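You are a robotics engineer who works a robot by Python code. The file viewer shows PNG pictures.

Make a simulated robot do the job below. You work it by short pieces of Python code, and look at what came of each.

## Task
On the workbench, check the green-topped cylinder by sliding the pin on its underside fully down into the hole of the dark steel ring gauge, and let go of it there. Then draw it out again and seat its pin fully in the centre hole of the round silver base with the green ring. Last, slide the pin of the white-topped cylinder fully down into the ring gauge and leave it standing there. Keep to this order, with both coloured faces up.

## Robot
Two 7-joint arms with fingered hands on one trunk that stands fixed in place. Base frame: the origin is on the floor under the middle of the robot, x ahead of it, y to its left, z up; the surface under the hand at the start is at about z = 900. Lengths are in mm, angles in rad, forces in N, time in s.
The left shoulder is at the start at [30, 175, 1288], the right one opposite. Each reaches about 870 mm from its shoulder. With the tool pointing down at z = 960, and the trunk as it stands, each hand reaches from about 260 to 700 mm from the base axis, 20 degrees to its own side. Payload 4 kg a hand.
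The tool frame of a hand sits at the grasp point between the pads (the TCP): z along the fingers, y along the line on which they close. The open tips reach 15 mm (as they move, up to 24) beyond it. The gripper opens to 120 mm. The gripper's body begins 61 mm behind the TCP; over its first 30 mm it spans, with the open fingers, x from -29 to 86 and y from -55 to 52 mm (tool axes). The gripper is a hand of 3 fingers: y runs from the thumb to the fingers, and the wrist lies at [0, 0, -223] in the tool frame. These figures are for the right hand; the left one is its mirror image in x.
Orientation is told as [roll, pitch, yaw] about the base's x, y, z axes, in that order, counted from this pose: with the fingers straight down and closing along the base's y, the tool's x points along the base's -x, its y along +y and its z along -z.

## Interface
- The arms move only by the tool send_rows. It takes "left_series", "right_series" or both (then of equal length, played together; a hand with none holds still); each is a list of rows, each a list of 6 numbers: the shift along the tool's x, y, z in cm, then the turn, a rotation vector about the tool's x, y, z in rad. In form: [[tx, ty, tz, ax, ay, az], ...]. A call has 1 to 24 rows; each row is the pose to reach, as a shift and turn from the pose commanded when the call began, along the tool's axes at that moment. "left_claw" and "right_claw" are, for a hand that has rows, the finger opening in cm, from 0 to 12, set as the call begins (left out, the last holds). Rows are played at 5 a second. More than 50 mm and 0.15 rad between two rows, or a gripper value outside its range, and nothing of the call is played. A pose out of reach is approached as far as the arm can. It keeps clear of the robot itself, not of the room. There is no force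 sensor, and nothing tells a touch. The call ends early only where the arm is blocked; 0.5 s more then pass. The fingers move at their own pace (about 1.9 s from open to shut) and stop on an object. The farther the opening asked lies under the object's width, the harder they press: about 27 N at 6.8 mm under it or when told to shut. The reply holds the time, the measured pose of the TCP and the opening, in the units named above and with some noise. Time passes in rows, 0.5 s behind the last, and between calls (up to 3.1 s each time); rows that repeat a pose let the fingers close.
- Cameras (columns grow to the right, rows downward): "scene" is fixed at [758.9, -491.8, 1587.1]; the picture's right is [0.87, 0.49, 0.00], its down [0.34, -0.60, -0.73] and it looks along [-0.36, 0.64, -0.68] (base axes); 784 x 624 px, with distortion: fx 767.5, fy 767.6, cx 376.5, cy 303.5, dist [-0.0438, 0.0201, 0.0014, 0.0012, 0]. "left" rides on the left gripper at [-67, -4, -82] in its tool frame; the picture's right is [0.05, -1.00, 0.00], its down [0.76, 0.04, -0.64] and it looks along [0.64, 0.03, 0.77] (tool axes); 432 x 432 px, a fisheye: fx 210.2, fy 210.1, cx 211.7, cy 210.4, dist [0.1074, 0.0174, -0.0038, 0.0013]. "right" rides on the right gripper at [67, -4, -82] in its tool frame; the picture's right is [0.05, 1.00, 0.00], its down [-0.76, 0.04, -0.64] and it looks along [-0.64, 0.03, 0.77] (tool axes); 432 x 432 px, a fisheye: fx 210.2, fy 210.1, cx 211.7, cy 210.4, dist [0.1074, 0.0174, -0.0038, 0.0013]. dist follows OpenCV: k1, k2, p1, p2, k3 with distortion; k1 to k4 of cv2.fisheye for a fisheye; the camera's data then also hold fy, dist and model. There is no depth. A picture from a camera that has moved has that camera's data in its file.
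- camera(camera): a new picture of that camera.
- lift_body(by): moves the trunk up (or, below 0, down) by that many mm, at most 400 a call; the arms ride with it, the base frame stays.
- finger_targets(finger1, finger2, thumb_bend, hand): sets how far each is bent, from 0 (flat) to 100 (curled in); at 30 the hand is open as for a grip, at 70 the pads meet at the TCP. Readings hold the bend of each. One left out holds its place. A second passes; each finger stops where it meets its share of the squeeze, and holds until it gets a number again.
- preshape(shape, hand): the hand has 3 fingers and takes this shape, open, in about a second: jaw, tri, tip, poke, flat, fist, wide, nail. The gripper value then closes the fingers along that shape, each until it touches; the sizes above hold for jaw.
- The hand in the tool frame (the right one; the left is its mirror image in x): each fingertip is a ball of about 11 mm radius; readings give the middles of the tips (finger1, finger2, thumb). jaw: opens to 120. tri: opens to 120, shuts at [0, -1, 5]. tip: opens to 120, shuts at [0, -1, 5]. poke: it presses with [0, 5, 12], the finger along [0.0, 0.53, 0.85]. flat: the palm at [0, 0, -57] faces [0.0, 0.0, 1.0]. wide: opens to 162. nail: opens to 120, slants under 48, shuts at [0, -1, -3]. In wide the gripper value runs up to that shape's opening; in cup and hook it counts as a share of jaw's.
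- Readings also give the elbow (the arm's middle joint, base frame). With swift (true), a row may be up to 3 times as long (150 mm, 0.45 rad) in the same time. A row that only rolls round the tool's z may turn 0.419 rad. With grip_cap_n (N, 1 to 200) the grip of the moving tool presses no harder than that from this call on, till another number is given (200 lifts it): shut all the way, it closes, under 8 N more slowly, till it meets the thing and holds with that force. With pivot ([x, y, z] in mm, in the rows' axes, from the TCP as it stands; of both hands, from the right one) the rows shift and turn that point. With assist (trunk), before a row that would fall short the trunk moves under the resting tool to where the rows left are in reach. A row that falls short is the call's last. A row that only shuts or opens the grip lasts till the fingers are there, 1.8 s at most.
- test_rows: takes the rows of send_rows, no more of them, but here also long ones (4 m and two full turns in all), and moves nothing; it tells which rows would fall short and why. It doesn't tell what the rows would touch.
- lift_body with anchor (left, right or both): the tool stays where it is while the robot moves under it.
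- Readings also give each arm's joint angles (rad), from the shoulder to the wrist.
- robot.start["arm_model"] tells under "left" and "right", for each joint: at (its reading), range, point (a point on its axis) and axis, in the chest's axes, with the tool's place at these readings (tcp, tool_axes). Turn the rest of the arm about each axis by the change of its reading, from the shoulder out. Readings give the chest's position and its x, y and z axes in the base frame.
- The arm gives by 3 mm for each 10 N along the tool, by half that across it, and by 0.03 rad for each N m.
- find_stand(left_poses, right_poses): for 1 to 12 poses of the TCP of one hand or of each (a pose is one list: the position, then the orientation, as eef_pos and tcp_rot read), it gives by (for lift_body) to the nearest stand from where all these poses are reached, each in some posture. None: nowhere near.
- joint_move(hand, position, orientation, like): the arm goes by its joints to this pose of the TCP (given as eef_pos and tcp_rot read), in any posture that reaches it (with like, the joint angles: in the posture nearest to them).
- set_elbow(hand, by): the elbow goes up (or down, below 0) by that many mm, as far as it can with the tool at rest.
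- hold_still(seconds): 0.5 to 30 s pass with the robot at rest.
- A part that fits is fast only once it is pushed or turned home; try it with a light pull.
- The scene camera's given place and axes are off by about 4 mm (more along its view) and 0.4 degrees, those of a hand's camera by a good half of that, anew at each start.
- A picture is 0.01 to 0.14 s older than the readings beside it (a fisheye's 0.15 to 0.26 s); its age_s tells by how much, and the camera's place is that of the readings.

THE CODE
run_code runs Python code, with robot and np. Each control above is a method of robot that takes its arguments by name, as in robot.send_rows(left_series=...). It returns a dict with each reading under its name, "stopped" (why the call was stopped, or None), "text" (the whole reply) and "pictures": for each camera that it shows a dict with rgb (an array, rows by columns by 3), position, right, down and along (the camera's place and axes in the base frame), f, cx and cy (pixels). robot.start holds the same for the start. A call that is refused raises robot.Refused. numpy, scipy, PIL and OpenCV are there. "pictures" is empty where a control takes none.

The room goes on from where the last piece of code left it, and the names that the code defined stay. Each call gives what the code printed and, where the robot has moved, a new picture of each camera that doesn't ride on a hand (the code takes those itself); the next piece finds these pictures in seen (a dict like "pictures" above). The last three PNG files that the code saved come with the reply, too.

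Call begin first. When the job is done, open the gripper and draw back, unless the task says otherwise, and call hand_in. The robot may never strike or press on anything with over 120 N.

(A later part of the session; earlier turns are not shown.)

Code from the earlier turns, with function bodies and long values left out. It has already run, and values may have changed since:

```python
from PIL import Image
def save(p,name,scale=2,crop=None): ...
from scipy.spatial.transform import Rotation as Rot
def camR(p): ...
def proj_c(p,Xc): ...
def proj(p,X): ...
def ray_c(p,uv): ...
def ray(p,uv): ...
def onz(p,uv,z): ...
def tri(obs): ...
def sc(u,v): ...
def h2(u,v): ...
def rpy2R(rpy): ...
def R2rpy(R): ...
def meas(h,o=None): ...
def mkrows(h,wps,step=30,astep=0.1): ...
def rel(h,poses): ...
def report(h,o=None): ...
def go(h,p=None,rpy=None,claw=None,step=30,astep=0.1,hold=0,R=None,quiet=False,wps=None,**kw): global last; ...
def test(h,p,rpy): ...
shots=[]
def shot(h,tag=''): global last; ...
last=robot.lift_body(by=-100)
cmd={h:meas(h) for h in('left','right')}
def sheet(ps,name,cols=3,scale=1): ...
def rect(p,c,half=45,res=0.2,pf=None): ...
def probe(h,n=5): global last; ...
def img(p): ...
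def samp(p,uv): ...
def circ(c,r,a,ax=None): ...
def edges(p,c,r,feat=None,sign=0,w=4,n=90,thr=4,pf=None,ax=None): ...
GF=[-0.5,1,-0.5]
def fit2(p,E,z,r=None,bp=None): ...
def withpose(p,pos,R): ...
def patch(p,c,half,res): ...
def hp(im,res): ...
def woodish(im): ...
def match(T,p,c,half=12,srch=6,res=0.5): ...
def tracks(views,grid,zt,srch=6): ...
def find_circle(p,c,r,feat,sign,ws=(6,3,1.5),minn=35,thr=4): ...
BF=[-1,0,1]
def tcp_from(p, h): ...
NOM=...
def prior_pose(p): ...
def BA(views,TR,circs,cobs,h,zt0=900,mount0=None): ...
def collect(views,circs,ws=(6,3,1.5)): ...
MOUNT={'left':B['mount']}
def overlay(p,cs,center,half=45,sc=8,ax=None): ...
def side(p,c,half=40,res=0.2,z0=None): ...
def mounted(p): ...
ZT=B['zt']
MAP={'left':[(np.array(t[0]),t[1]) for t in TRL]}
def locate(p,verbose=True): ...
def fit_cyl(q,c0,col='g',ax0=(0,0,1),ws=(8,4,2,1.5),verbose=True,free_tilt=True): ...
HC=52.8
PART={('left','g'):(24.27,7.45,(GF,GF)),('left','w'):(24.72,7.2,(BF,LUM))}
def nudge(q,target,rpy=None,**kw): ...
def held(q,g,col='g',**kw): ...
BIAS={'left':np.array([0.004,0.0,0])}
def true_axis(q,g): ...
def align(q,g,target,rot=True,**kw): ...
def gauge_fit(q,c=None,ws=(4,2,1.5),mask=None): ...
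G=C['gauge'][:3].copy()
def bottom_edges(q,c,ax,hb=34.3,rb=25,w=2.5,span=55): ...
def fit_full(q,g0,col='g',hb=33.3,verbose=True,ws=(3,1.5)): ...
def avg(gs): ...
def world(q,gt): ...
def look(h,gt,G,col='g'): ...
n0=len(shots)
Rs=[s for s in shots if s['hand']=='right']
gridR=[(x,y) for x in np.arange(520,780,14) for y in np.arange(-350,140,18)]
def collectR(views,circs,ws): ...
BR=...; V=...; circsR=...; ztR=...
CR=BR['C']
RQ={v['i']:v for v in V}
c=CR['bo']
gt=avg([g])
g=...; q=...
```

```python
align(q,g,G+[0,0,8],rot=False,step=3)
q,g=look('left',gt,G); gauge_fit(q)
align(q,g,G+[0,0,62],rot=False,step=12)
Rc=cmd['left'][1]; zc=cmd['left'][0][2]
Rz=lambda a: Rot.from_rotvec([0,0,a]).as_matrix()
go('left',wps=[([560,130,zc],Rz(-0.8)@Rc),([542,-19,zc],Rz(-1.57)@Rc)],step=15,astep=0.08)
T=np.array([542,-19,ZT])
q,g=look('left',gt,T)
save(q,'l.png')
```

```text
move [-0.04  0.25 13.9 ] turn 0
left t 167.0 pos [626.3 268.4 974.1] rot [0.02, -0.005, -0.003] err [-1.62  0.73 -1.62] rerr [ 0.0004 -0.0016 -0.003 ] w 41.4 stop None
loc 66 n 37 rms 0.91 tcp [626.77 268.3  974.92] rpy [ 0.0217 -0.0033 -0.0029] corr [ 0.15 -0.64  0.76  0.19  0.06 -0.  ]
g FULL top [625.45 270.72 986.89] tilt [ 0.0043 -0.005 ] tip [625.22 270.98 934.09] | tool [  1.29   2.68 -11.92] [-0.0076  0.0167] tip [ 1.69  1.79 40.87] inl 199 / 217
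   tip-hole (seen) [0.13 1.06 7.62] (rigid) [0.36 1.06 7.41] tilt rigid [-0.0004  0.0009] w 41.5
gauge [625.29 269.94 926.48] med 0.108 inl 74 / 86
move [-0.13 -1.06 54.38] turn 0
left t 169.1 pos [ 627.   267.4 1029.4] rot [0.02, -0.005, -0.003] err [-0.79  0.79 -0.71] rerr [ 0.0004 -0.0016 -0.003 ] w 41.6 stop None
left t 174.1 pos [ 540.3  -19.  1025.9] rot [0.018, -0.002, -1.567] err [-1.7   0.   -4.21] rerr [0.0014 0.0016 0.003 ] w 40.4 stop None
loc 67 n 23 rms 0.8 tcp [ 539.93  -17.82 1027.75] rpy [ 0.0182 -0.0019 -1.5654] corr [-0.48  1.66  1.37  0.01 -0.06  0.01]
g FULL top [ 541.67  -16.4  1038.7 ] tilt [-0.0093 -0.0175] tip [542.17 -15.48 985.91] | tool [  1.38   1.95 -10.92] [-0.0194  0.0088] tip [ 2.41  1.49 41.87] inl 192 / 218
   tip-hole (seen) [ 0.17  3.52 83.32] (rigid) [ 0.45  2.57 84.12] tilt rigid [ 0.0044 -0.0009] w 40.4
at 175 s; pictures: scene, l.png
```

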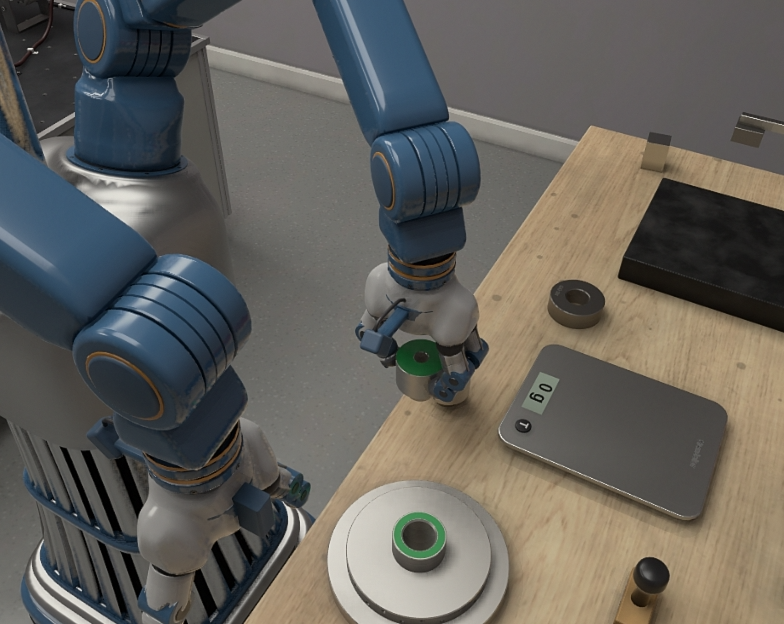

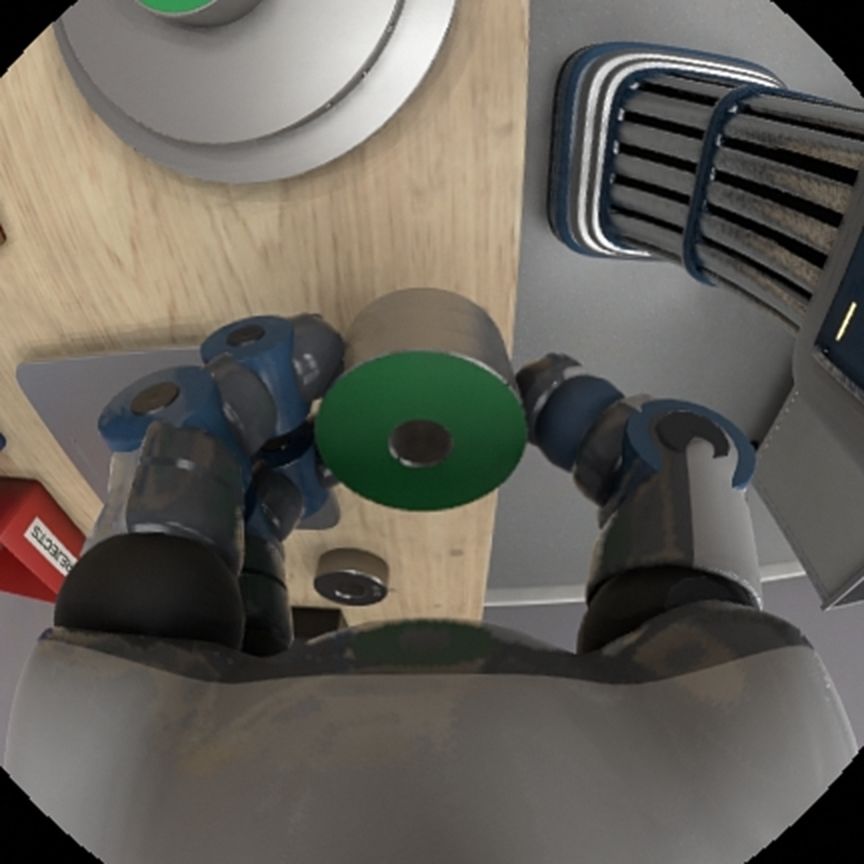

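```python
print('edge',onz(q,[h2(525,100),h2(515,330)],ZT))
T=np.array([544,-21,ZT])
gt=avg([g]); align(q,g,T+[0,0,30],step=12)
q,g=look('left',gt,T); gt=avg([g])
align(q,g,T+[0,0,6],step=6)
q,g=look('left',gt,T); gt=avg([g])
save(q,'l.png')
```

```text
edge [[497.18493881 -87.37146445 902.59380949]
 [495.62346545  26.37709987 902.59380949]]
move [  2.22  -4.79 -53.26] turn [-0.0175  0.0093  0.    ]
left t 176.0 pos [543.6 -25.5 975.2] rot [0.007, -0.024, -1.576] err [-0.62 -1.71 -1.64] rerr [-0.0031  0.0033 -0.0062] w 40.4 stop None
loc 68 n 14 rms 0.75 tcp [543.39 -22.89 975.85] rpy [ 0.007  -0.0242 -1.573 ] corr [0.06 2.02 0.1  0.04 0.02 0.23]
g FULL top [545.28 -21.34 986.88] tilt [-0.0018  0.0037] tip [545.37 -21.54 934.08] | tool [  1.29   1.96 -11.04] [-0.0205  0.0052] tip [ 2.37  1.69 41.75] inl 204 / 218
   tip-hole (seen) [ 1.37 -0.54 31.48] (rigid) [ 1.17 -0.51 31.35] tilt rigid [0.0018 0.0048] w 40.4
move [ -1.3    0.39 -25.48] turn [ 0.0037  0.0018 -0.    ]
left t 177.8 pos [541.6 -24.2 949.3] rot [0.004, -0.016, -1.574] err [-1.33 -0.8  -2.06] rerr [ 0.0011  0.0045 -0.0042] w 40.4 stop None
few points 5
g FULL top [543.82 -21.78 961.11] tilt [ 0.0043 -0.0045] tip [543.59 -21.54 908.31] | tool [  1.26   1.96 -11.11] [-0.0217  0.0077] tip [ 2.41  1.55 41.67] inl 188 / 208
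   tip-hole (seen) [-0.41 -0.54  5.72] (rigid) [-0.27 -0.58  5.65] tilt rigid [ 0.0018 -0.0033] w 40.4
at 178 s; pictures: scene, l.png
```

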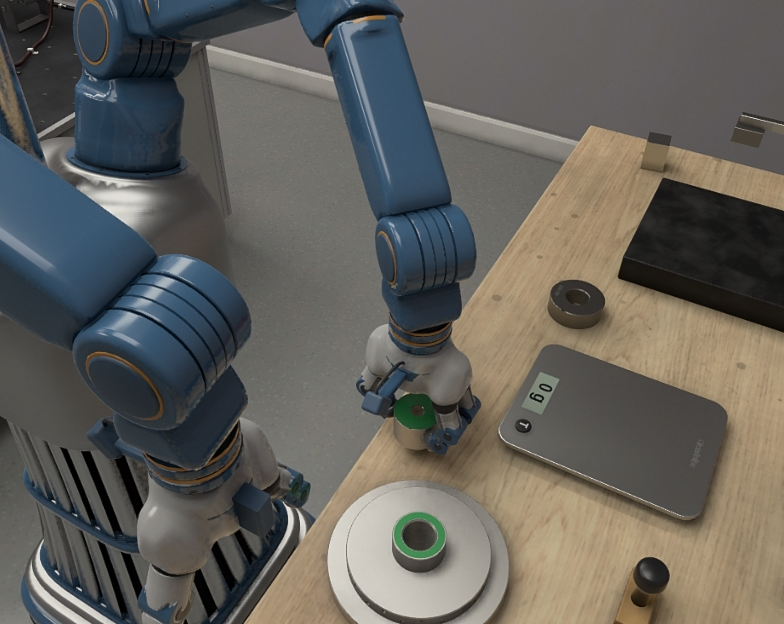

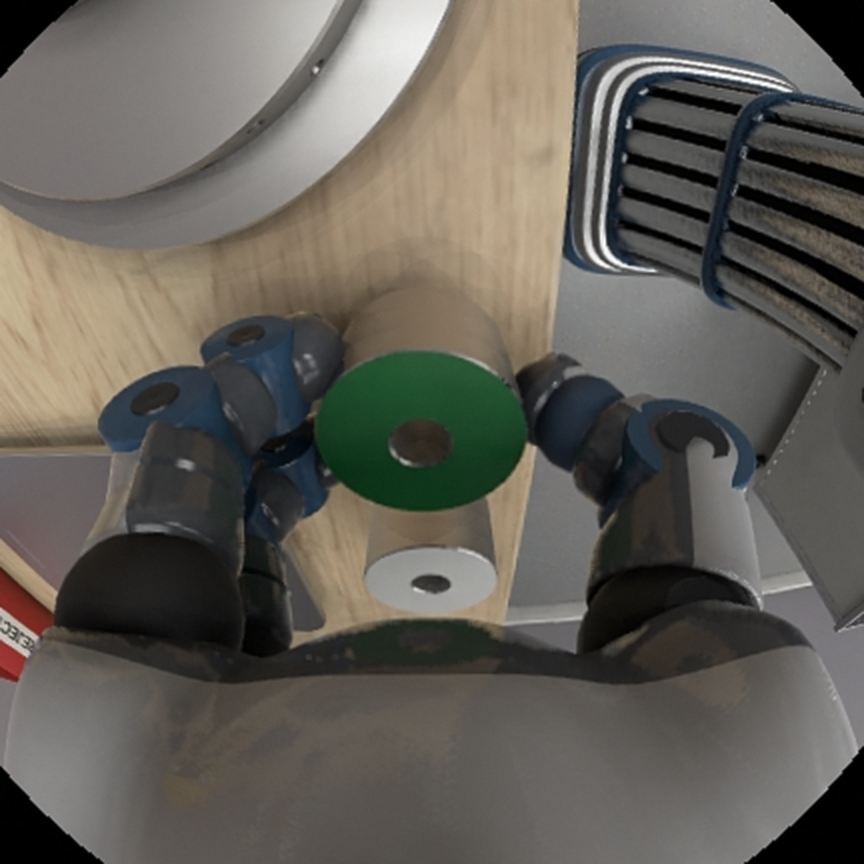

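```python
for dz in (-4,-2,-1.5):
    go('left',cmd['left'][0]+[0,0,dz],step=1.5,hold=1)
    q,g=look('left',gt,T); print(last['left_joint angles'])
```

```text
left t 179.3 pos [540.6 -23.9 945.6] rot [0.002, -0.016, -1.574] err [-2.33 -0.5  -1.76] rerr [ 0.0011  0.0065 -0.0042] w 40.4 stop None
loc 70 n 6 rms 0.59 tcp [540.97 -21.5  946.54] rpy [ 0.0036 -0.0168 -1.5729] corr [ 0.23  2.59  0.95 -0.    0.    0.12]
g FULL top [542.91 -20.06 957.65] tilt [ 0.0029 -0.0039] tip [542.76 -19.85 904.85] | tool [  1.26   1.97 -11.12] [-0.0207  0.0065] tip [ 2.35  1.63 41.67] inl 191 / 204
   tip-hole (seen) [-1.24  1.15  2.25] (rigid) [-1.32  1.2   2.25] tilt rigid [ 0.0041 -0.0049] w 40.4
[-0.26, 1.087, 0.122, 1.34, -0.552, 0.904, 0.705]
left t 180.9 pos [540.5 -23.5 943.7] rot [0.004, -0.016, -1.574] err [-2.43 -0.1  -1.66] rerr [ 0.0011  0.0045 -0.0042] w 40.4 stop None
loc 71 n 6 rms 0.69 tcp [541.58 -21.42 944.63] rpy [ 0.0034 -0.0159 -1.5724] corr [-0.08  2.42  0.05  0.02  0.    0.14]
g FULL top [543.51 -19.98 955.74] tilt [ 0.0026 -0.0052] tip [543.37 -19.71 902.94] | tool [  1.26   1.96 -11.12] [-0.0211  0.0059] tip [ 2.37  1.65 41.67] inl 187 / 203
   tip-hole (seen) [-0.63  1.29  0.35] (rigid) [-0.72  1.32  0.34] tilt rigid [ 0.0043 -0.0058] w 40.4
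[-0.258, 1.093, 0.12, 1.337, -0.552, 0.902, 0.703]
left t 182.0 pos [541.7 -23.4 943.3] rot [0.004, -0.016, -1.574] err [-1.23  0.   -0.56] rerr [ 0.0011  0.0045 -0.0042] w 40.4 stop None
loc 72 n 7 rms 1.18 tcp [541.52 -21.91 943.93] rpy [ 0.0041 -0.0162 -1.5731] corr [-0.54  0.98  0.44 -0.    0.01  0.05]
g FULL top [543.4  -20.35 955.12] tilt [ 0.0022 -0.0036] tip [543.28 -20.16 902.32] | tool [  1.38   1.93 -11.21] [-0.0198  0.0063] tip [ 2.42  1.59 41.58] inl 184 / 203
   tip-hole (seen) [-0.72  0.84 -0.28] (rigid) [-0.76  0.82 -0.37] tilt rigid [ 0.0036 -0.0055] w 40.4
[-0.26, 1.094, 0.12, 1.335, -0.552, 0.901, 0.703]
at 182 s; pictures: scene
```

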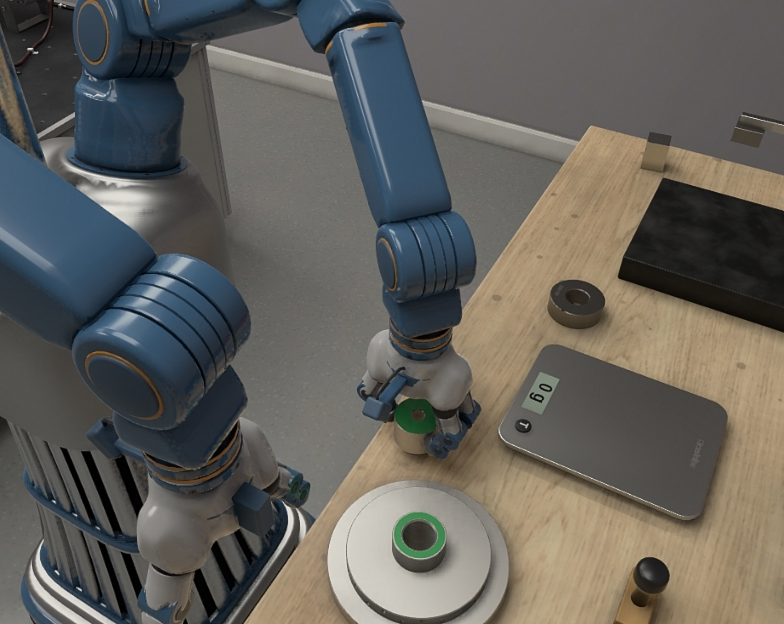

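```python
go('left',cmd['left'][0]+[0,0,-0.5],hold=1)
go('left',claw=54,hold=4)
go('left',claw=72,hold=2)
q=locate(shot('left')); g=fit_full(q,fit_cyl(q,g['c'],verbose=False))
go('left',cmd['left'][0]+[0,0,75],step=12)
q=locate(shot('left')); g=fit_full(q,fit_cyl(q,g['c'],verbose=False))
go('left',[550,260,1050],[0,0,0],astep=0.14)
go('right',wps=[([544,-120,1040],rpy2R([0,0,-0.9])),([544,-22,1010],rpy2R([0,0,-1.57]))],claw=76,astep=0.14)
PART[('right','g')]=(24.27,7.45,(GF,GF))
qr=locate(shot('right')); gr=fit_cyl(qr,[544,-23,954.2]); gr=fit_full(qr,gr)
save(qr,'r.png')
```

```text
left t 183.0 pos [541.7 -23.3 943.3] rot [0.004, -0.016, -1.574] err [-1.23  0.1  -0.06] rerr [ 0.0011  0.0045 -0.0042] w 40.4 stop None
left t 185.0 pos [541.9 -23.4 943. ] rot [0.004, -0.016, -1.574] err [-1.03  0.   -0.36] rerr [ 0.0011  0.0045 -0.0042] w 54.1 stop None
left t 186.2 pos [541.9 -23.4 943. ] rot [0.004, -0.016, -1.574] err [-1.03  0.   -0.36] rerr [ 0.0011  0.0045 -0.0042] w 71.5 stop None
loc 73 n 7 rms 0.52 tcp [541.67 -21.96 943.72] rpy [ 0.004  -0.0163 -1.5723] corr [-0.58  1.01  0.63 -0.02  0.01  0.13]
g FULL top [543.15 -20.27 955.23] tilt [-0.0013  0.0011] tip [543.22 -20.32 902.43] | tool [  1.51   1.52 -11.53] [-0.0152  0.0027] tip [ 2.31  1.38 41.27] inl 191 / 208
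left t 189.1 pos [ 542.7  -23.7 1016.8] rot [0.004, -0.016, -1.574] err [-0.23 -0.3  -1.56] rerr [ 0.0011  0.0045 -0.0042] w 71.9 stop None
loc 74 n 32 rms 0.75 tcp [ 542.16  -21.81 1017.3 ] rpy [ 0.0029 -0.0163 -1.5727] corr [-0.24  1.97  0.21 -0.03  0.03  0.13]
g FULL top [543.25 -20.46 955.35] tilt [-0.0059 -0.0005] tip [543.56 -20.44 902.55] | tool [ 2.36  0.91 61.93] [-0.0168 -0.003 ] tip [  3.25   1.07 114.72] inl 202 / 215
left t 192.5 pos [ 550.2  260.9 1048.3] rot [0.0, 0.004, -0.003] err [ 0.2  0.9 -1.7] rerr [ 0.     0.004 -0.003] w 71.9 stop None
right t 196.0 pos [ 543.   -21.6 1009.2] rot [-0.001, 0.003, -1.565] err [-1.   0.4 -0.8] rerr [0.003 0.001 0.005] w 77.1 stop None
loc 75 n 43 rms 0.81 tcp [ 544.04  -22.63 1009.29] rpy [-0.0019  0.0022 -1.5646] corr [ 0.43 -1.13  0.41  0.05 -0.   -0.04]
g top [544.24 -24.42 952.67] tilt [-0.0023  0.0079] tip [544.36 -24.84 899.87] in tool [-1.92  0.31 56.62] [ 0.0101 -0.0041] med 0.063 inl 159 / 162
g FULL top [544.25 -24.35 952.83] tilt [0.0075 0.0047] tip [543.86 -24.6  900.04] | tool [-1.86  0.32 56.45] [0.0069 0.0056] tip [-2.2200e+00  2.0000e-02  1.0925e+02] inl 188 / 212
at 197 s; pictures: scene, r.png
```

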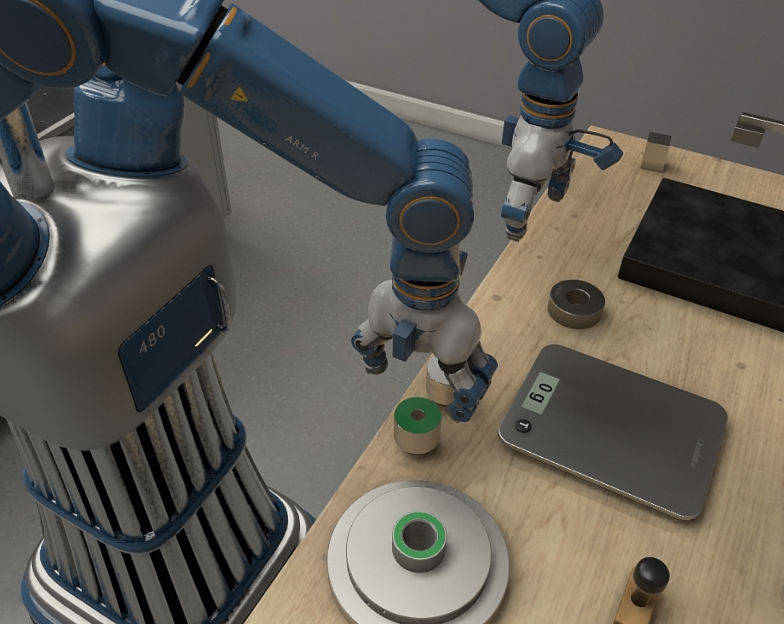

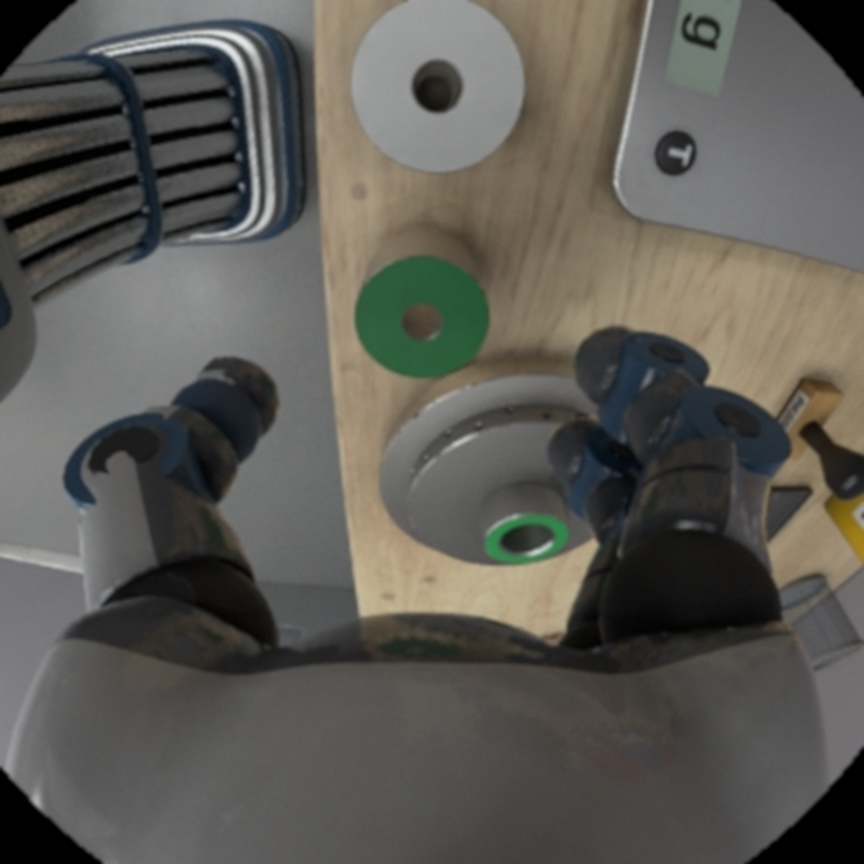

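```python
ZG=ztR+52.6
def calib(q,c):
    fo=find_circle(q,[c[0],c[1],ZG],24.2,GF,-1,ws=(6,3,1.5),thr=2); fi=find_circle(q,[*fo[1][:2],ZG],7.5,GF,1,ws=(3,1.5),thr=2)
    cc=np.array([*fo[1][:2],ZG]); E,X,ang,cb=bottom_edges(q,cc,np.array([0,0,1.]),33.3,25); dr=np.linalg.norm(X-cb,axis=1)-25
    print('outer',np.round(fo[1],2),round(fo[2],3),'inner',np.round(fi[1],2),round(fi[2],3),'bottom',np.round([np.median(dr[(ang>a)&(ang<a+22)]) for a in (-55,-33,-11,11,33)],2))
    return cc,fo[1][2],fi[1][2]
cc,ro,ri=calib(qr,gr['c'])
# fingers lie along +x at this yaw
nudge(qr,cc+[-1.4,0,25],step=15)
qr=locate(shot('right')); cc,ro,ri=calib(qr,cc)
nudge(qr,cc+[-1.4,0,-10.5],step=10)
qr=locate(shot('right')); cc,ro,ri=calib(qr,cc)
print(last['right_fingertips'])
save(qr,'r.png')
```

```text
outer [544.23 -23.62  24.02] 0.058 inner [544.19 -23.69   7.43] 0.059 bottom [-0.6  -0.56 -0.31  1.54 -0.08]
right t 197.5 pos [543.4 -22.6 977.1] rot [-0.003, 0.001, -1.565] err [ 0.61  0.39 -2.91] rerr [0.001 0.003 0.005] w 77.1 stop None
loc 76 n 27 rms 0.87 tcp [543.31 -23.67 978.88] rpy [-2.0000e-03  1.5000e-03 -1.5649e+00] corr [ 0.04 -1.06  1.4  -0.02  0.06 -0.02]
outer [544.18 -23.36  23.96] 0.059 inner [544.21 -23.45   7.46] 0.058 bottom [-0.53 -0.68 -0.41 -0.51 -0.29]
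right t 199.3 pos [540.  -22.7 943.3] rot [-0.003, 0.001, -1.565] err [-2.26 -0.02 -1.62] rerr [0.001 0.003 0.005] w 77.1 stop None
loc 77 n 8 rms 1.03 tcp [541.51 -23.79 944.43] rpy [-0.002   0.0019 -1.5649] corr [ 1.52 -1.2   0.77  0.07  0.08  0.03]
outer [544.27 -23.44  23.89] 0.073 inner [544.27 -23.54   7.56] 0.049 bottom [-0.46 -0.32 -0.23 -0.34 -0.26]
[[15.0, 49.4, 4.4], [-15.2, 49.6, 5.7], [-0.1, -50.1, 4.7]]
at 200 s; pictures: scene, r.png
```

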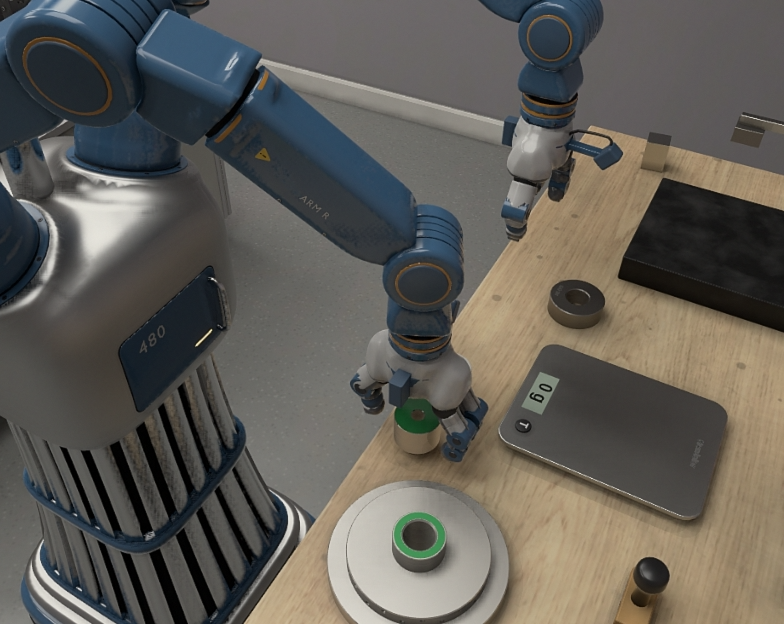

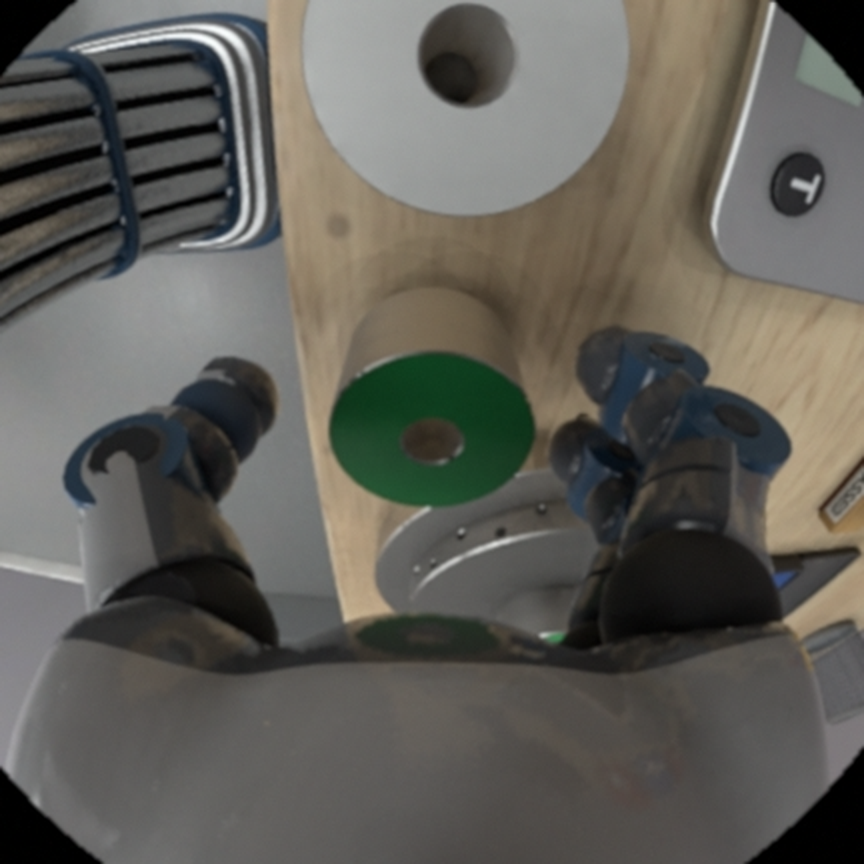

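```python
PART[('right','g')]=(23.92,7.53,(GF,GF)); HB={'left':33.3,'right':32.5}; BIAS['right']=np.zeros(3)
def look(h,gt,G,col='g'):
    q=locate(shot(h)); g=fit_full(q,held(q,gt,col,verbose=False),col,hb=HB[h]); w=world(q,gt)
    print('   tip-hole (seen)',np.round(g['tip']-G,2),'(rigid)',np.round(w['tip']-G,2),'tilt rigid',np.round(w['ax'][:2],4),'w',last[h+'_gripper_width'])
    return q,g
gr=fit_full(qr,fit_cyl(qr,cc),hb=32.5)
nudge(qr,cc+[-1.6,0,-10.5],claw=58,hold=3)
T=cc-[0,0,HC]
qr,gr=look('right',avg([gr]),T); grefR=gr
go('right',claw=0,hold=8,grip_cap_n=5)
qr,gr=look('right',avg([gr]),T)
go('right',claw=0,hold=5,grip_cap_n=25)
qr,gr=look('right',avg([gr]),T); print(last['right_fingertips'])
go('right',cmd['right'][0]+[0,0,12],step=4)
qr,gr=look('right',avg([gr]),T)
go('right',cmd['right'][0]+[0,0,75],step=12)
qr,gr=look('right',avg([gr]),T)
save(qr,'r.png')
```

```text
g top [544.26 -23.56 954.18] tilt [-0.0026  0.0018] tip [544.4  -23.66 901.38] in tool [ 0.22  2.73 -9.76] [ 0.0038 -0.0046] med 0.065 inl 158 / 162
g FULL top [544.26 -23.52 954.23] tilt [-0.0018  0.0004] tip [544.35 -23.54 901.43] | tool [ 0.27  2.73 -9.81] [ 0.0024 -0.0038] tip [ 0.14  2.93 42.99] inl 206 / 215
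right t 200.9 pos [542.6 -22.8 942.2] rot [-0.001, 0.001, -1.565] err [-0.82 -0.46 -2.09] rerr [0.001 0.001 0.005] w 57.3 stop None
loc 78 n 12 rms 1.01 tcp [543.11 -23.16 943.82] rpy [-0.0025  0.0022 -1.5652] corr [ 0.51 -0.28  1.13  0.08  0.05 -0.01]
g FULL top [544.26 -23.3  954.53] tilt [-0.0022 -0.001 ] tip [544.37 -23.25 901.73] | tool [ -0.13   1.12 -10.71] [ 0.0013 -0.0047] tip [-0.19  1.37 42.09] inl 194 / 211
   tip-hole (seen) [0.1  0.19 0.23] (rigid) [ 1.66  0.54 -0.67] tilt rigid [-0.0014  0.0002] w 57.3
right t 204.2 pos [542.5 -22.8 942.1] rot [-0.003, 0.001, -1.565] err [-0.92 -0.46 -2.19] rerr [0.001 0.003 0.005] w 41.4 stop None
loc 79 n 18 rms 0.95 tcp [543.07 -23.15 943.75] rpy [-3.100e-03  1.500e-03 -1.565e+00] corr [ 0.57 -0.28  1.15  0.02  0.01  0.01]
g FULL top [545.86 -23.48 954.74] tilt [ 0.0167 -0.0052] tip [544.98 -23.21 901.95] | tool [ -0.33   2.76 -11.  ] [-0.0038  0.0136] tip [-0.13  2.04 41.8 ] inl 195 / 215
   tip-hole (seen) [0.71 0.23 0.45] (rigid) [0.03 0.17 0.16] tilt rigid [-0.0015 -0.0003] w 41.4
right t 206.0 pos [543.1 -22.1 941.8] rot [-0.003, 0.001, -1.565] err [-0.32  0.24 -2.49] rerr [0.001 0.003 0.005] w 41.1 stop None
loc 80 n 17 rms 0.96 tcp [543.26 -23.25 943.04] rpy [-0.0025  0.0021 -1.5651] corr [ 0.83 -0.93  0.79  0.01  0.   -0.06]
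g FULL top [546.54 -23.39 954.91] tilt [ 0.0187 -0.0021] tip [545.55 -23.28 902.12] | tool [ -0.13   3.25 -11.88] [-0.0001  0.0162] tip [-0.13  2.39 40.91] inl 194 / 217
   tip-hole (seen) [1.28 0.16 0.63] (rigid) [ 0.93  0.16 -0.26] tilt rigid [ 0.0161 -0.0058] w 41.1
[[15.8, 31.2, 4.2], [-16.1, 32.4, 4.7], [0.4, -30.4, 3.1]]
right t 207.4 pos [543.3 -21.6 956.3] rot [-0.001, 0.003, -1.565] err [-0.12  0.74  0.01] rerr [0.003 0.001 0.005] w 41.1 stop None
loc 81 n 21 rms 1.09 tcp [543.46 -22.85 955.38] rpy [-0.0025  0.0026 -1.5656] corr [ 0.66 -1.04  0.8  -0.   -0.05 -0.07]
g FULL top [546.72 -23.02 967.24] tilt [ 0.0208 -0.0039] tip [545.62 -22.81 914.45] | tool [ -0.15   3.23 -11.86] [-0.0015  0.0183] tip [-0.07  2.26 40.93] inl 196 / 214
   tip-hole (seen) [ 1.35  0.63 12.95] (rigid) [ 1.48  0.57 12.97] tilt rigid [ 0.0187 -0.0025] w 41.1
right t 209.7 pos [ 543.   -21.4 1031.6] rot [-0.001, 0.003, -1.565] err [-0.42  0.94  0.31] rerr [0.003 0.001 0.005] w 40.6 stop None
loc 82 n 58 rms 0.87 tcp [ 543.44  -23.02 1030.2 ] rpy [-0.0024  0.0021 -1.5645] corr [ 0.38 -1.09 -0.51  0.01 -0.05 -0.03]
g FULL top [ 546.77  -23.28 1041.93] tilt [ 0.0222 -0.0128] tip [545.6  -22.6  989.15] | tool [ -0.26   3.3  -11.74] [-0.0109  0.0197] tip [ 0.32  2.26 41.04] inl 175 / 210
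   tip-hole (seen) [ 1.33  0.84 87.65] (rigid) [ 1.33  0.45 87.77] tilt rigid [ 0.0208 -0.0034] w 40.6
at 210 s; pictures: scene, r.png
```

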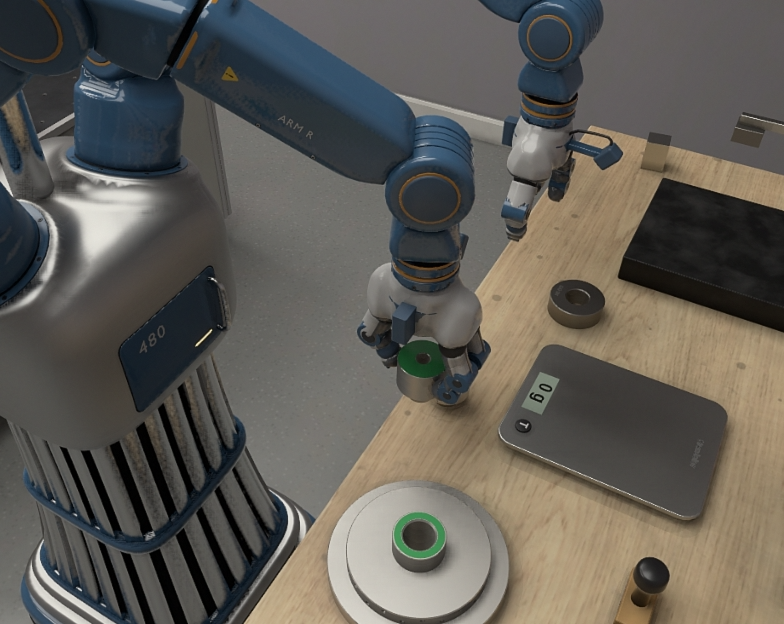

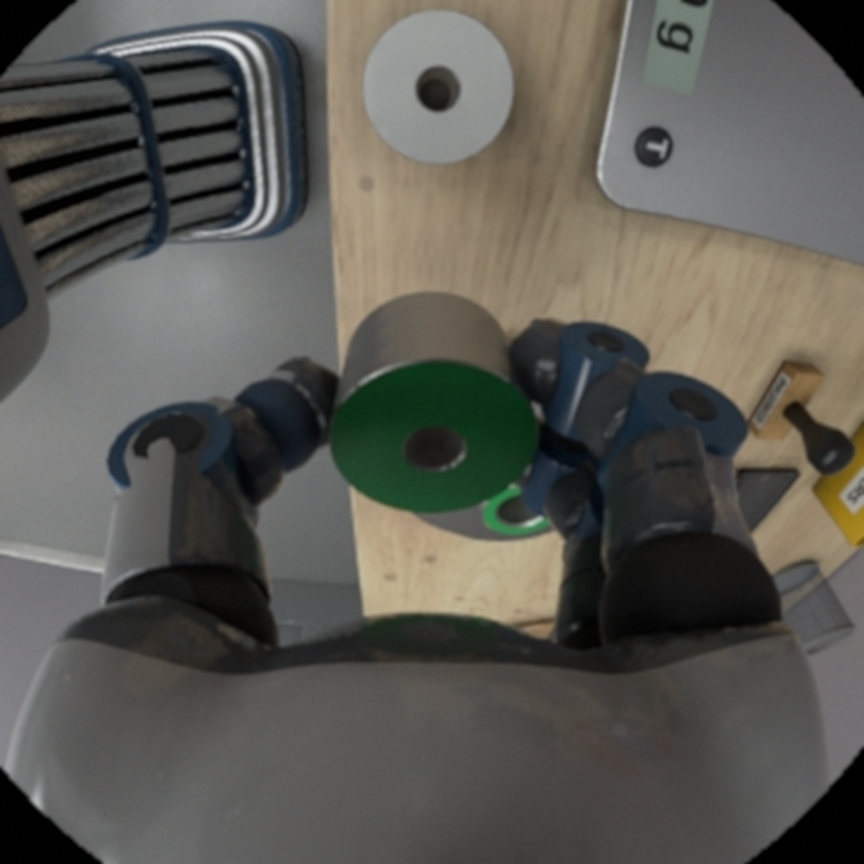

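```python
Bc=np.r_[(CR['bo'][:2]+CR['bi'][:2])/2,959.25]
def base_fit(q):
    out=[]
    for r,sg in((CR['bo'][3],-1),(CR['bi'][3],1)):
        c=Bc.copy()
        for w in(3,1.5):
            E=edges(q,c,r,GF,sg,w,n=180,thr=4)
            if len(E)<12: break
            X=onz(q,E,c[2]); d=(q['position']-c)[:2]; d/=np.linalg.norm(d); u=(X-c)[:,:2]
            # keep what is not hidden by the held part
            E=E[(u@d)/np.linalg.norm(u,axis=1)>0.25]
            if len(E)<12: break
            x,e,n=fit2(q,E,c[2],r); c[:2]=x[:2]
        else: out.append((np.round(c-Bc,2)[:2],round(e,3),n))
    print('   base seen - map',out)
gtR=avg([gr])
align(qr,gr,Bc+[0,0,28],step=15)
qr,gr=look('right',gtR,Bc); base_fit(qr)
save(qr,'r.png')
```

```text
move [  63.21 -126.48   -1.95] turn [-0.0128 -0.0222  0.    ]
right t 212.6 pos [ 607.1 -149.4 1027.6] rot [0.019, -0.01, -1.574] err [ 0.47 -0.58 -1.74] rerr [ 0.0028  0.0032 -0.0039] w 40.6 stop None
loc 83 n 34 rms 0.84 tcp [ 605.51 -148.21 1026.64] rpy [ 0.0221 -0.0096 -1.5711] corr [-0.05  1.84  0.53  0.08 -0.19  0.15]
g FULL top [ 607.74 -147.87 1038.37] tilt [-0.019   0.0142] tip [ 608.75 -148.62  985.59] | tool [  0.22   2.5  -11.68] [0.0046 0.0031] tip [-2.000e-02  2.330e+00  4.112e+01] inl 152 / 213
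   tip-hole (seen) [-0.97  0.98 26.34] (rigid) [-1.05  1.32 26.41] tilt rigid [-0.0024 -0.0013] w 40.6
   base seen - map [(array([0.17, 0.16]), np.float64(0.086), 76), (array([-0.11, -0.  ]), np.float64(0.091), 76)]
at 213 s; pictures: scene, r.png
```

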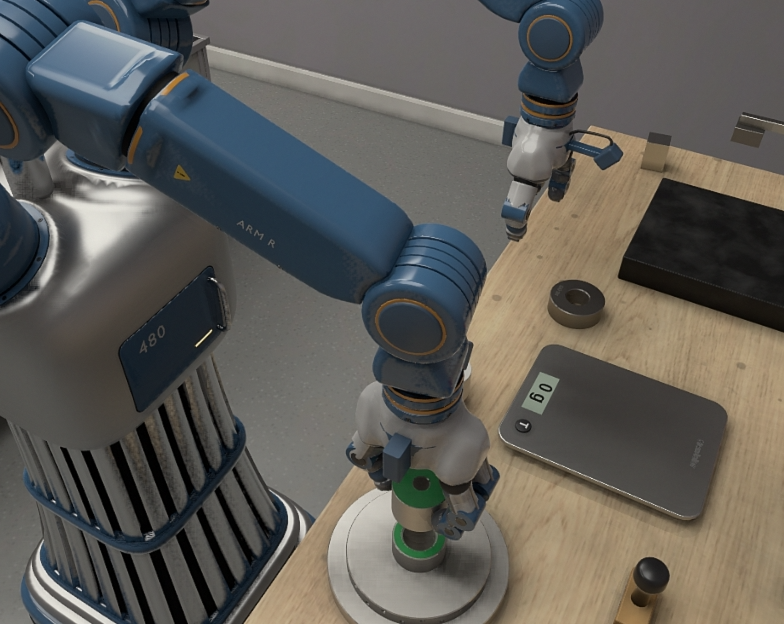

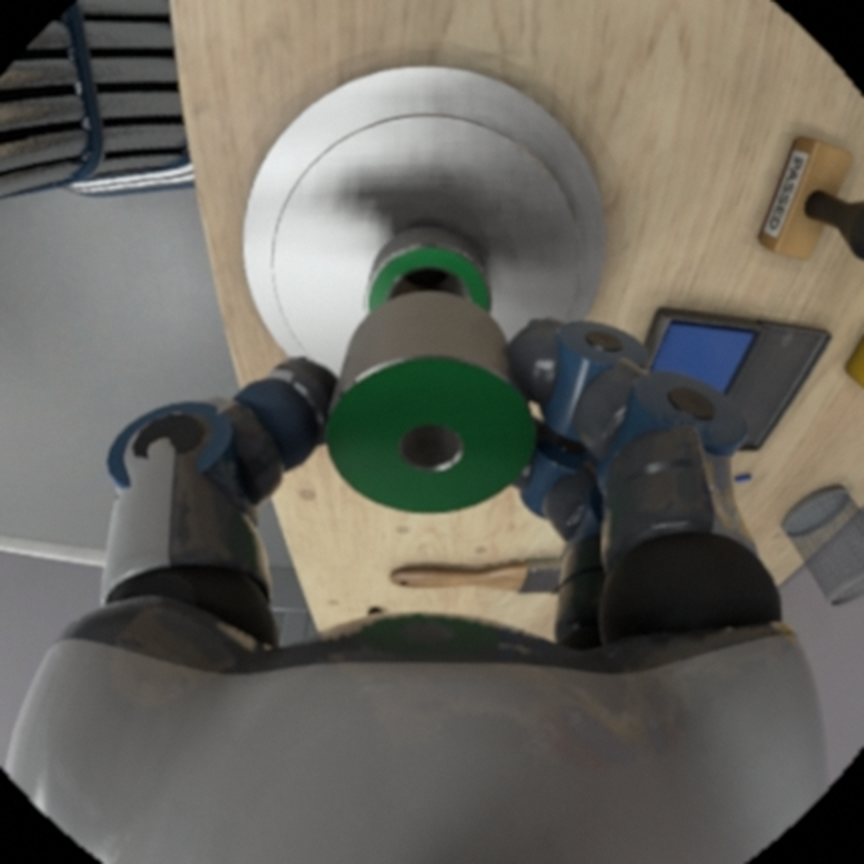

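```python
gtR=avg([gr])
align(qr,gr,Bc+[0,0,12],step=6)
qr,gr=look('right',gtR,Bc); base_fit(qr)
gtR=avg([gr,gtR])
align(qr,world(qr,gtR),Bc+[0,0,4],step=3)
qr,gr=look('right',gtR,Bc); base_fit(qr)
def show(q,g,h,hole):
    ro,ri,_=PART[(h,'g')]
    return overlay(q,[(g['c'],ro,(255,0,0)),(g['c'],ri,(255,0,0)),(g['c']-g['ax']*HB[h],25,(255,255,0)),(hole,23.05,(0,255,255))],g['c']-g['ax']*15,75,6,ax=g['ax'])
Image.fromarray(show(qr,gr,'right',Bc)).save('o.png')
```

```text
move [  1.75  -1.57 -14.28] turn [ 0.0142  0.019  -0.    ]
right t 214.1 pos [ 607.7 -150.6 1012.1] rot [0.009, -0.001, -1.571] err [-0.68 -0.22 -2.96] rerr [-0.0023 -0.0058 -0.001 ] w 40.6 stop None
loc 84 n 37 rms 0.86 tcp [ 606.9  -150.36 1013.13] rpy [ 8.4000e-03  1.3000e-03 -1.5701e+00] corr [-0.11  0.49  0.7   0.11  0.01  0.07]
g FULL top [ 609.36 -150.3  1024.66] tilt [ 0.0029 -0.0008] tip [ 609.21 -150.26  971.87] | tool [  0.07   2.55 -11.51] [0.0005 0.0113] tip [ 0.05  1.96 41.28] inl 162 / 216
   tip-hole (seen) [-0.51 -0.66 12.62] (rigid) [-0.14 -0.72 12.78] tilt rigid [-0.0053  0.0033] w 40.5
   base seen - map [(array([ 0.09, -0.01]), np.float64(0.068), 76), (array([-3.74, 31.29]), np.float64(3.402), 67)]
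move [ 0.37  0.64 -8.69] turn [ 0.0013  0.0012 -0.    ]
right t 215.4 pos [ 609.1 -149.5 1004.4] rot [0.009, -0.001, -1.572] err [ 0.34  0.24 -1.96] rerr [-0.0036 -0.007  -0.002 ] w 40.5 stop None
loc 85 n 37 rms 0.78 tcp [ 607.82 -148.73 1005.1 ] rpy [ 8.4000e-03  6.0000e-04 -1.5695e+00] corr [-0.89  0.08  0.28  0.11 -0.01  0.13]
g FULL top [ 610.35 -148.81 1016.48] tilt [ 0.0077 -0.0039] tip [ 609.95 -148.61  963.68] | tool [ -0.08   2.63 -11.35] [-0.0033  0.0161] tip [ 0.1   1.78 41.44] inl 160 / 212
   tip-hole (seen) [0.23 1.   4.43] (rigid) [0.59 0.92 4.67] tilt rigid [-0.0012  0.0019] w 40.5
   base seen - map [(array([0.13, 0.1 ]), np.float64(0.085), 70), (array([-0.01,  0.11]), np.float64(0.106), 40)]
at 216 s; pictures: scene, o.png
```

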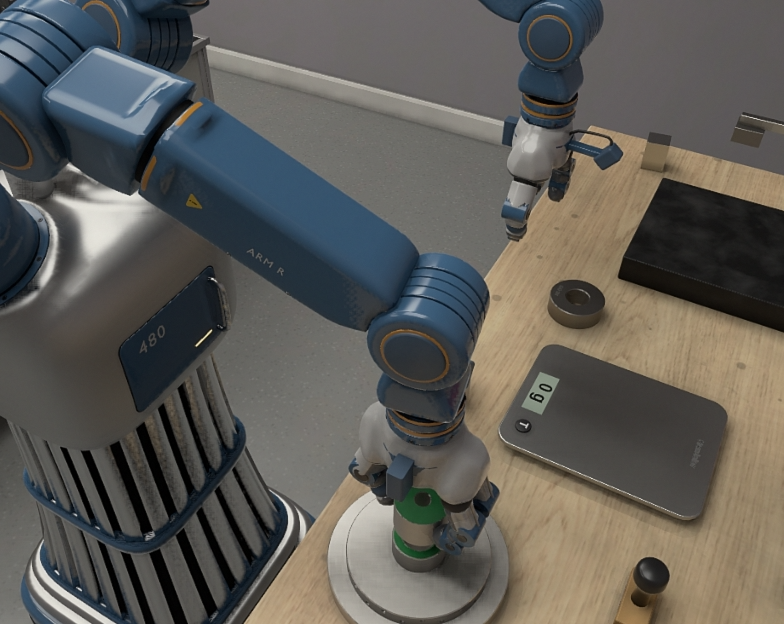

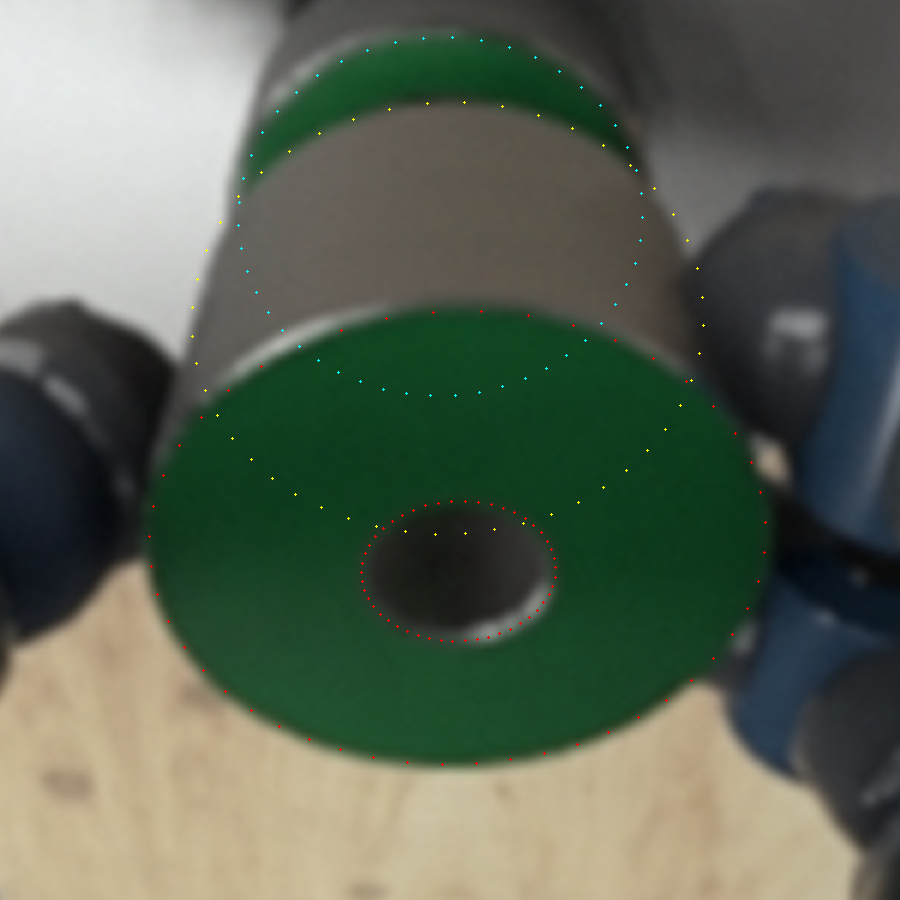

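```python
gtR=avg([gr,gtR])
for z in (2.5,0.8,-2,-5):
    align(qr,world(qr,gtR),Bc+[0,0,z],rot=False,step=1.5,hold=1)
    qr,gr=look('right',gtR,Bc); gtR=avg([gr,gtR])
    if (gr['tip']-Bc)[2]>z+1.3 or np.linalg.norm((gr['tip']-Bc)[:2])>1.2: print('check'); break
base_fit(qr); save(qr,'r.png')
```

```text
move [-0.41 -0.96 -2.05] turn 0
right t 216.6 pos [ 607.6 -150.5 1004.2] rot [0.009, -0.001, -1.571] err [-0.75  0.2  -0.11] rerr [-0.0036 -0.007  -0.001 ] w 40.5 stop None
loc 86 n 39 rms 0.65 tcp [ 607.25 -149.78 1003.58] rpy [ 8.2000e-03  9.0000e-04 -1.5699e+00] corr [-0.05  0.57 -0.18  0.19  0.    0.16]
g FULL top [ 609.78 -149.84 1015.06] tilt [ 0.004  -0.0053] tip [ 609.57 -149.56  962.26] | tool [ -0.05   2.62 -11.45] [-0.0044  0.0122] tip [ 0.18  1.98 41.34] inl 157 / 213
   tip-hole (seen) [-0.15  0.05  3.01] (rigid) [-0.17 -0.08  3.03] tilt rigid [ 0.0034 -0.0013] w 40.5
move [ 0.16  0.02 -2.22] turn 0
right t 217.9 pos [ 608.1 -151.2 1001.1] rot [0.009, -0.001, -1.571] err [-0.41 -0.51 -0.99] rerr [-0.0036 -0.007  -0.001 ] w 40.5 stop None
loc 87 n 41 rms 0.89 tcp [ 607.71 -150.36 1001.29] rpy [ 8.3000e-03  1.0000e-03 -1.5699e+00] corr [ 0.08  0.37  0.68  0.12 -0.04  0.06]
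g FULL top [ 610.24 -150.46 1012.67] tilt [ 0.0068 -0.0051] tip [ 609.88 -150.19  959.87] | tool [ -0.08   2.63 -11.35] [-0.0041  0.0151] tip [ 0.13  1.83 41.44] inl 164 / 213
   tip-hole (seen) [ 0.17 -0.58  0.62] (rigid) [ 0.3  -0.59  0.73] tilt rigid [ 0.0036 -0.0034] w 40.5
move [-0.23  0.59 -2.67] turn 0
right t 219.1 pos [ 609.6 -151.1  999.2] rot [0.009, -0.001, -1.571] err [ 1.32 -1.   -0.22] rerr [-0.0036 -0.007  -0.001 ] w 40.5 stop None
loc 88 n 43 rms 0.9 tcp [ 608.2  -150.33  998.81] rpy [ 7.7000e-03  1.1000e-03 -1.5699e+00] corr [-0.67  0.06  0.65  0.13  0.03  0.08]
g FULL top [ 610.74 -150.38 1010.28] tilt [ 0.0078 -0.0104] tip [ 610.33 -149.83  957.48] | tool [ -0.04   2.62 -11.45] [-0.0094  0.0155] tip [ 0.45  1.81 41.34] inl 154 / 214
   tip-hole (seen) [ 0.61 -0.22 -1.77] (rigid) [ 0.7  -0.55 -1.81] tilt rigid [ 0.0058 -0.0044] w 40.5
move [-0.65  0.38 -3.21] turn 0
right t 220.5 pos [ 607.4 -150.2  995.3] rot [0.009, -0.001, -1.571] err [-0.22 -0.48 -0.91] rerr [-0.0036 -0.007  -0.001 ] w 40.2 stop None
loc 89 n 44 rms 0.81 tcp [ 606.69 -149.74  995.35] rpy [ 7.6000e-03  7.0000e-04 -1.5699e+00] corr [-0.38  0.81  0.34  0.11  0.02  0.07]
g FULL top [ 609.12 -149.81 1006.82] tilt [ 0.0072 -0.0076] tip [ 608.74 -149.41  954.02] | tool [ -0.07   2.52 -11.44] [-0.0069  0.0148] tip [ 0.3   1.73 41.35] inl 161 / 212
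   tip-hole (seen) [-0.98  0.2  -5.23] (rigid) [-0.86  0.19 -5.24] tilt rigid [ 0.0069 -0.007 ] w 40.2
   base seen - map []
at 221 s; pictures: scene, r.png
```

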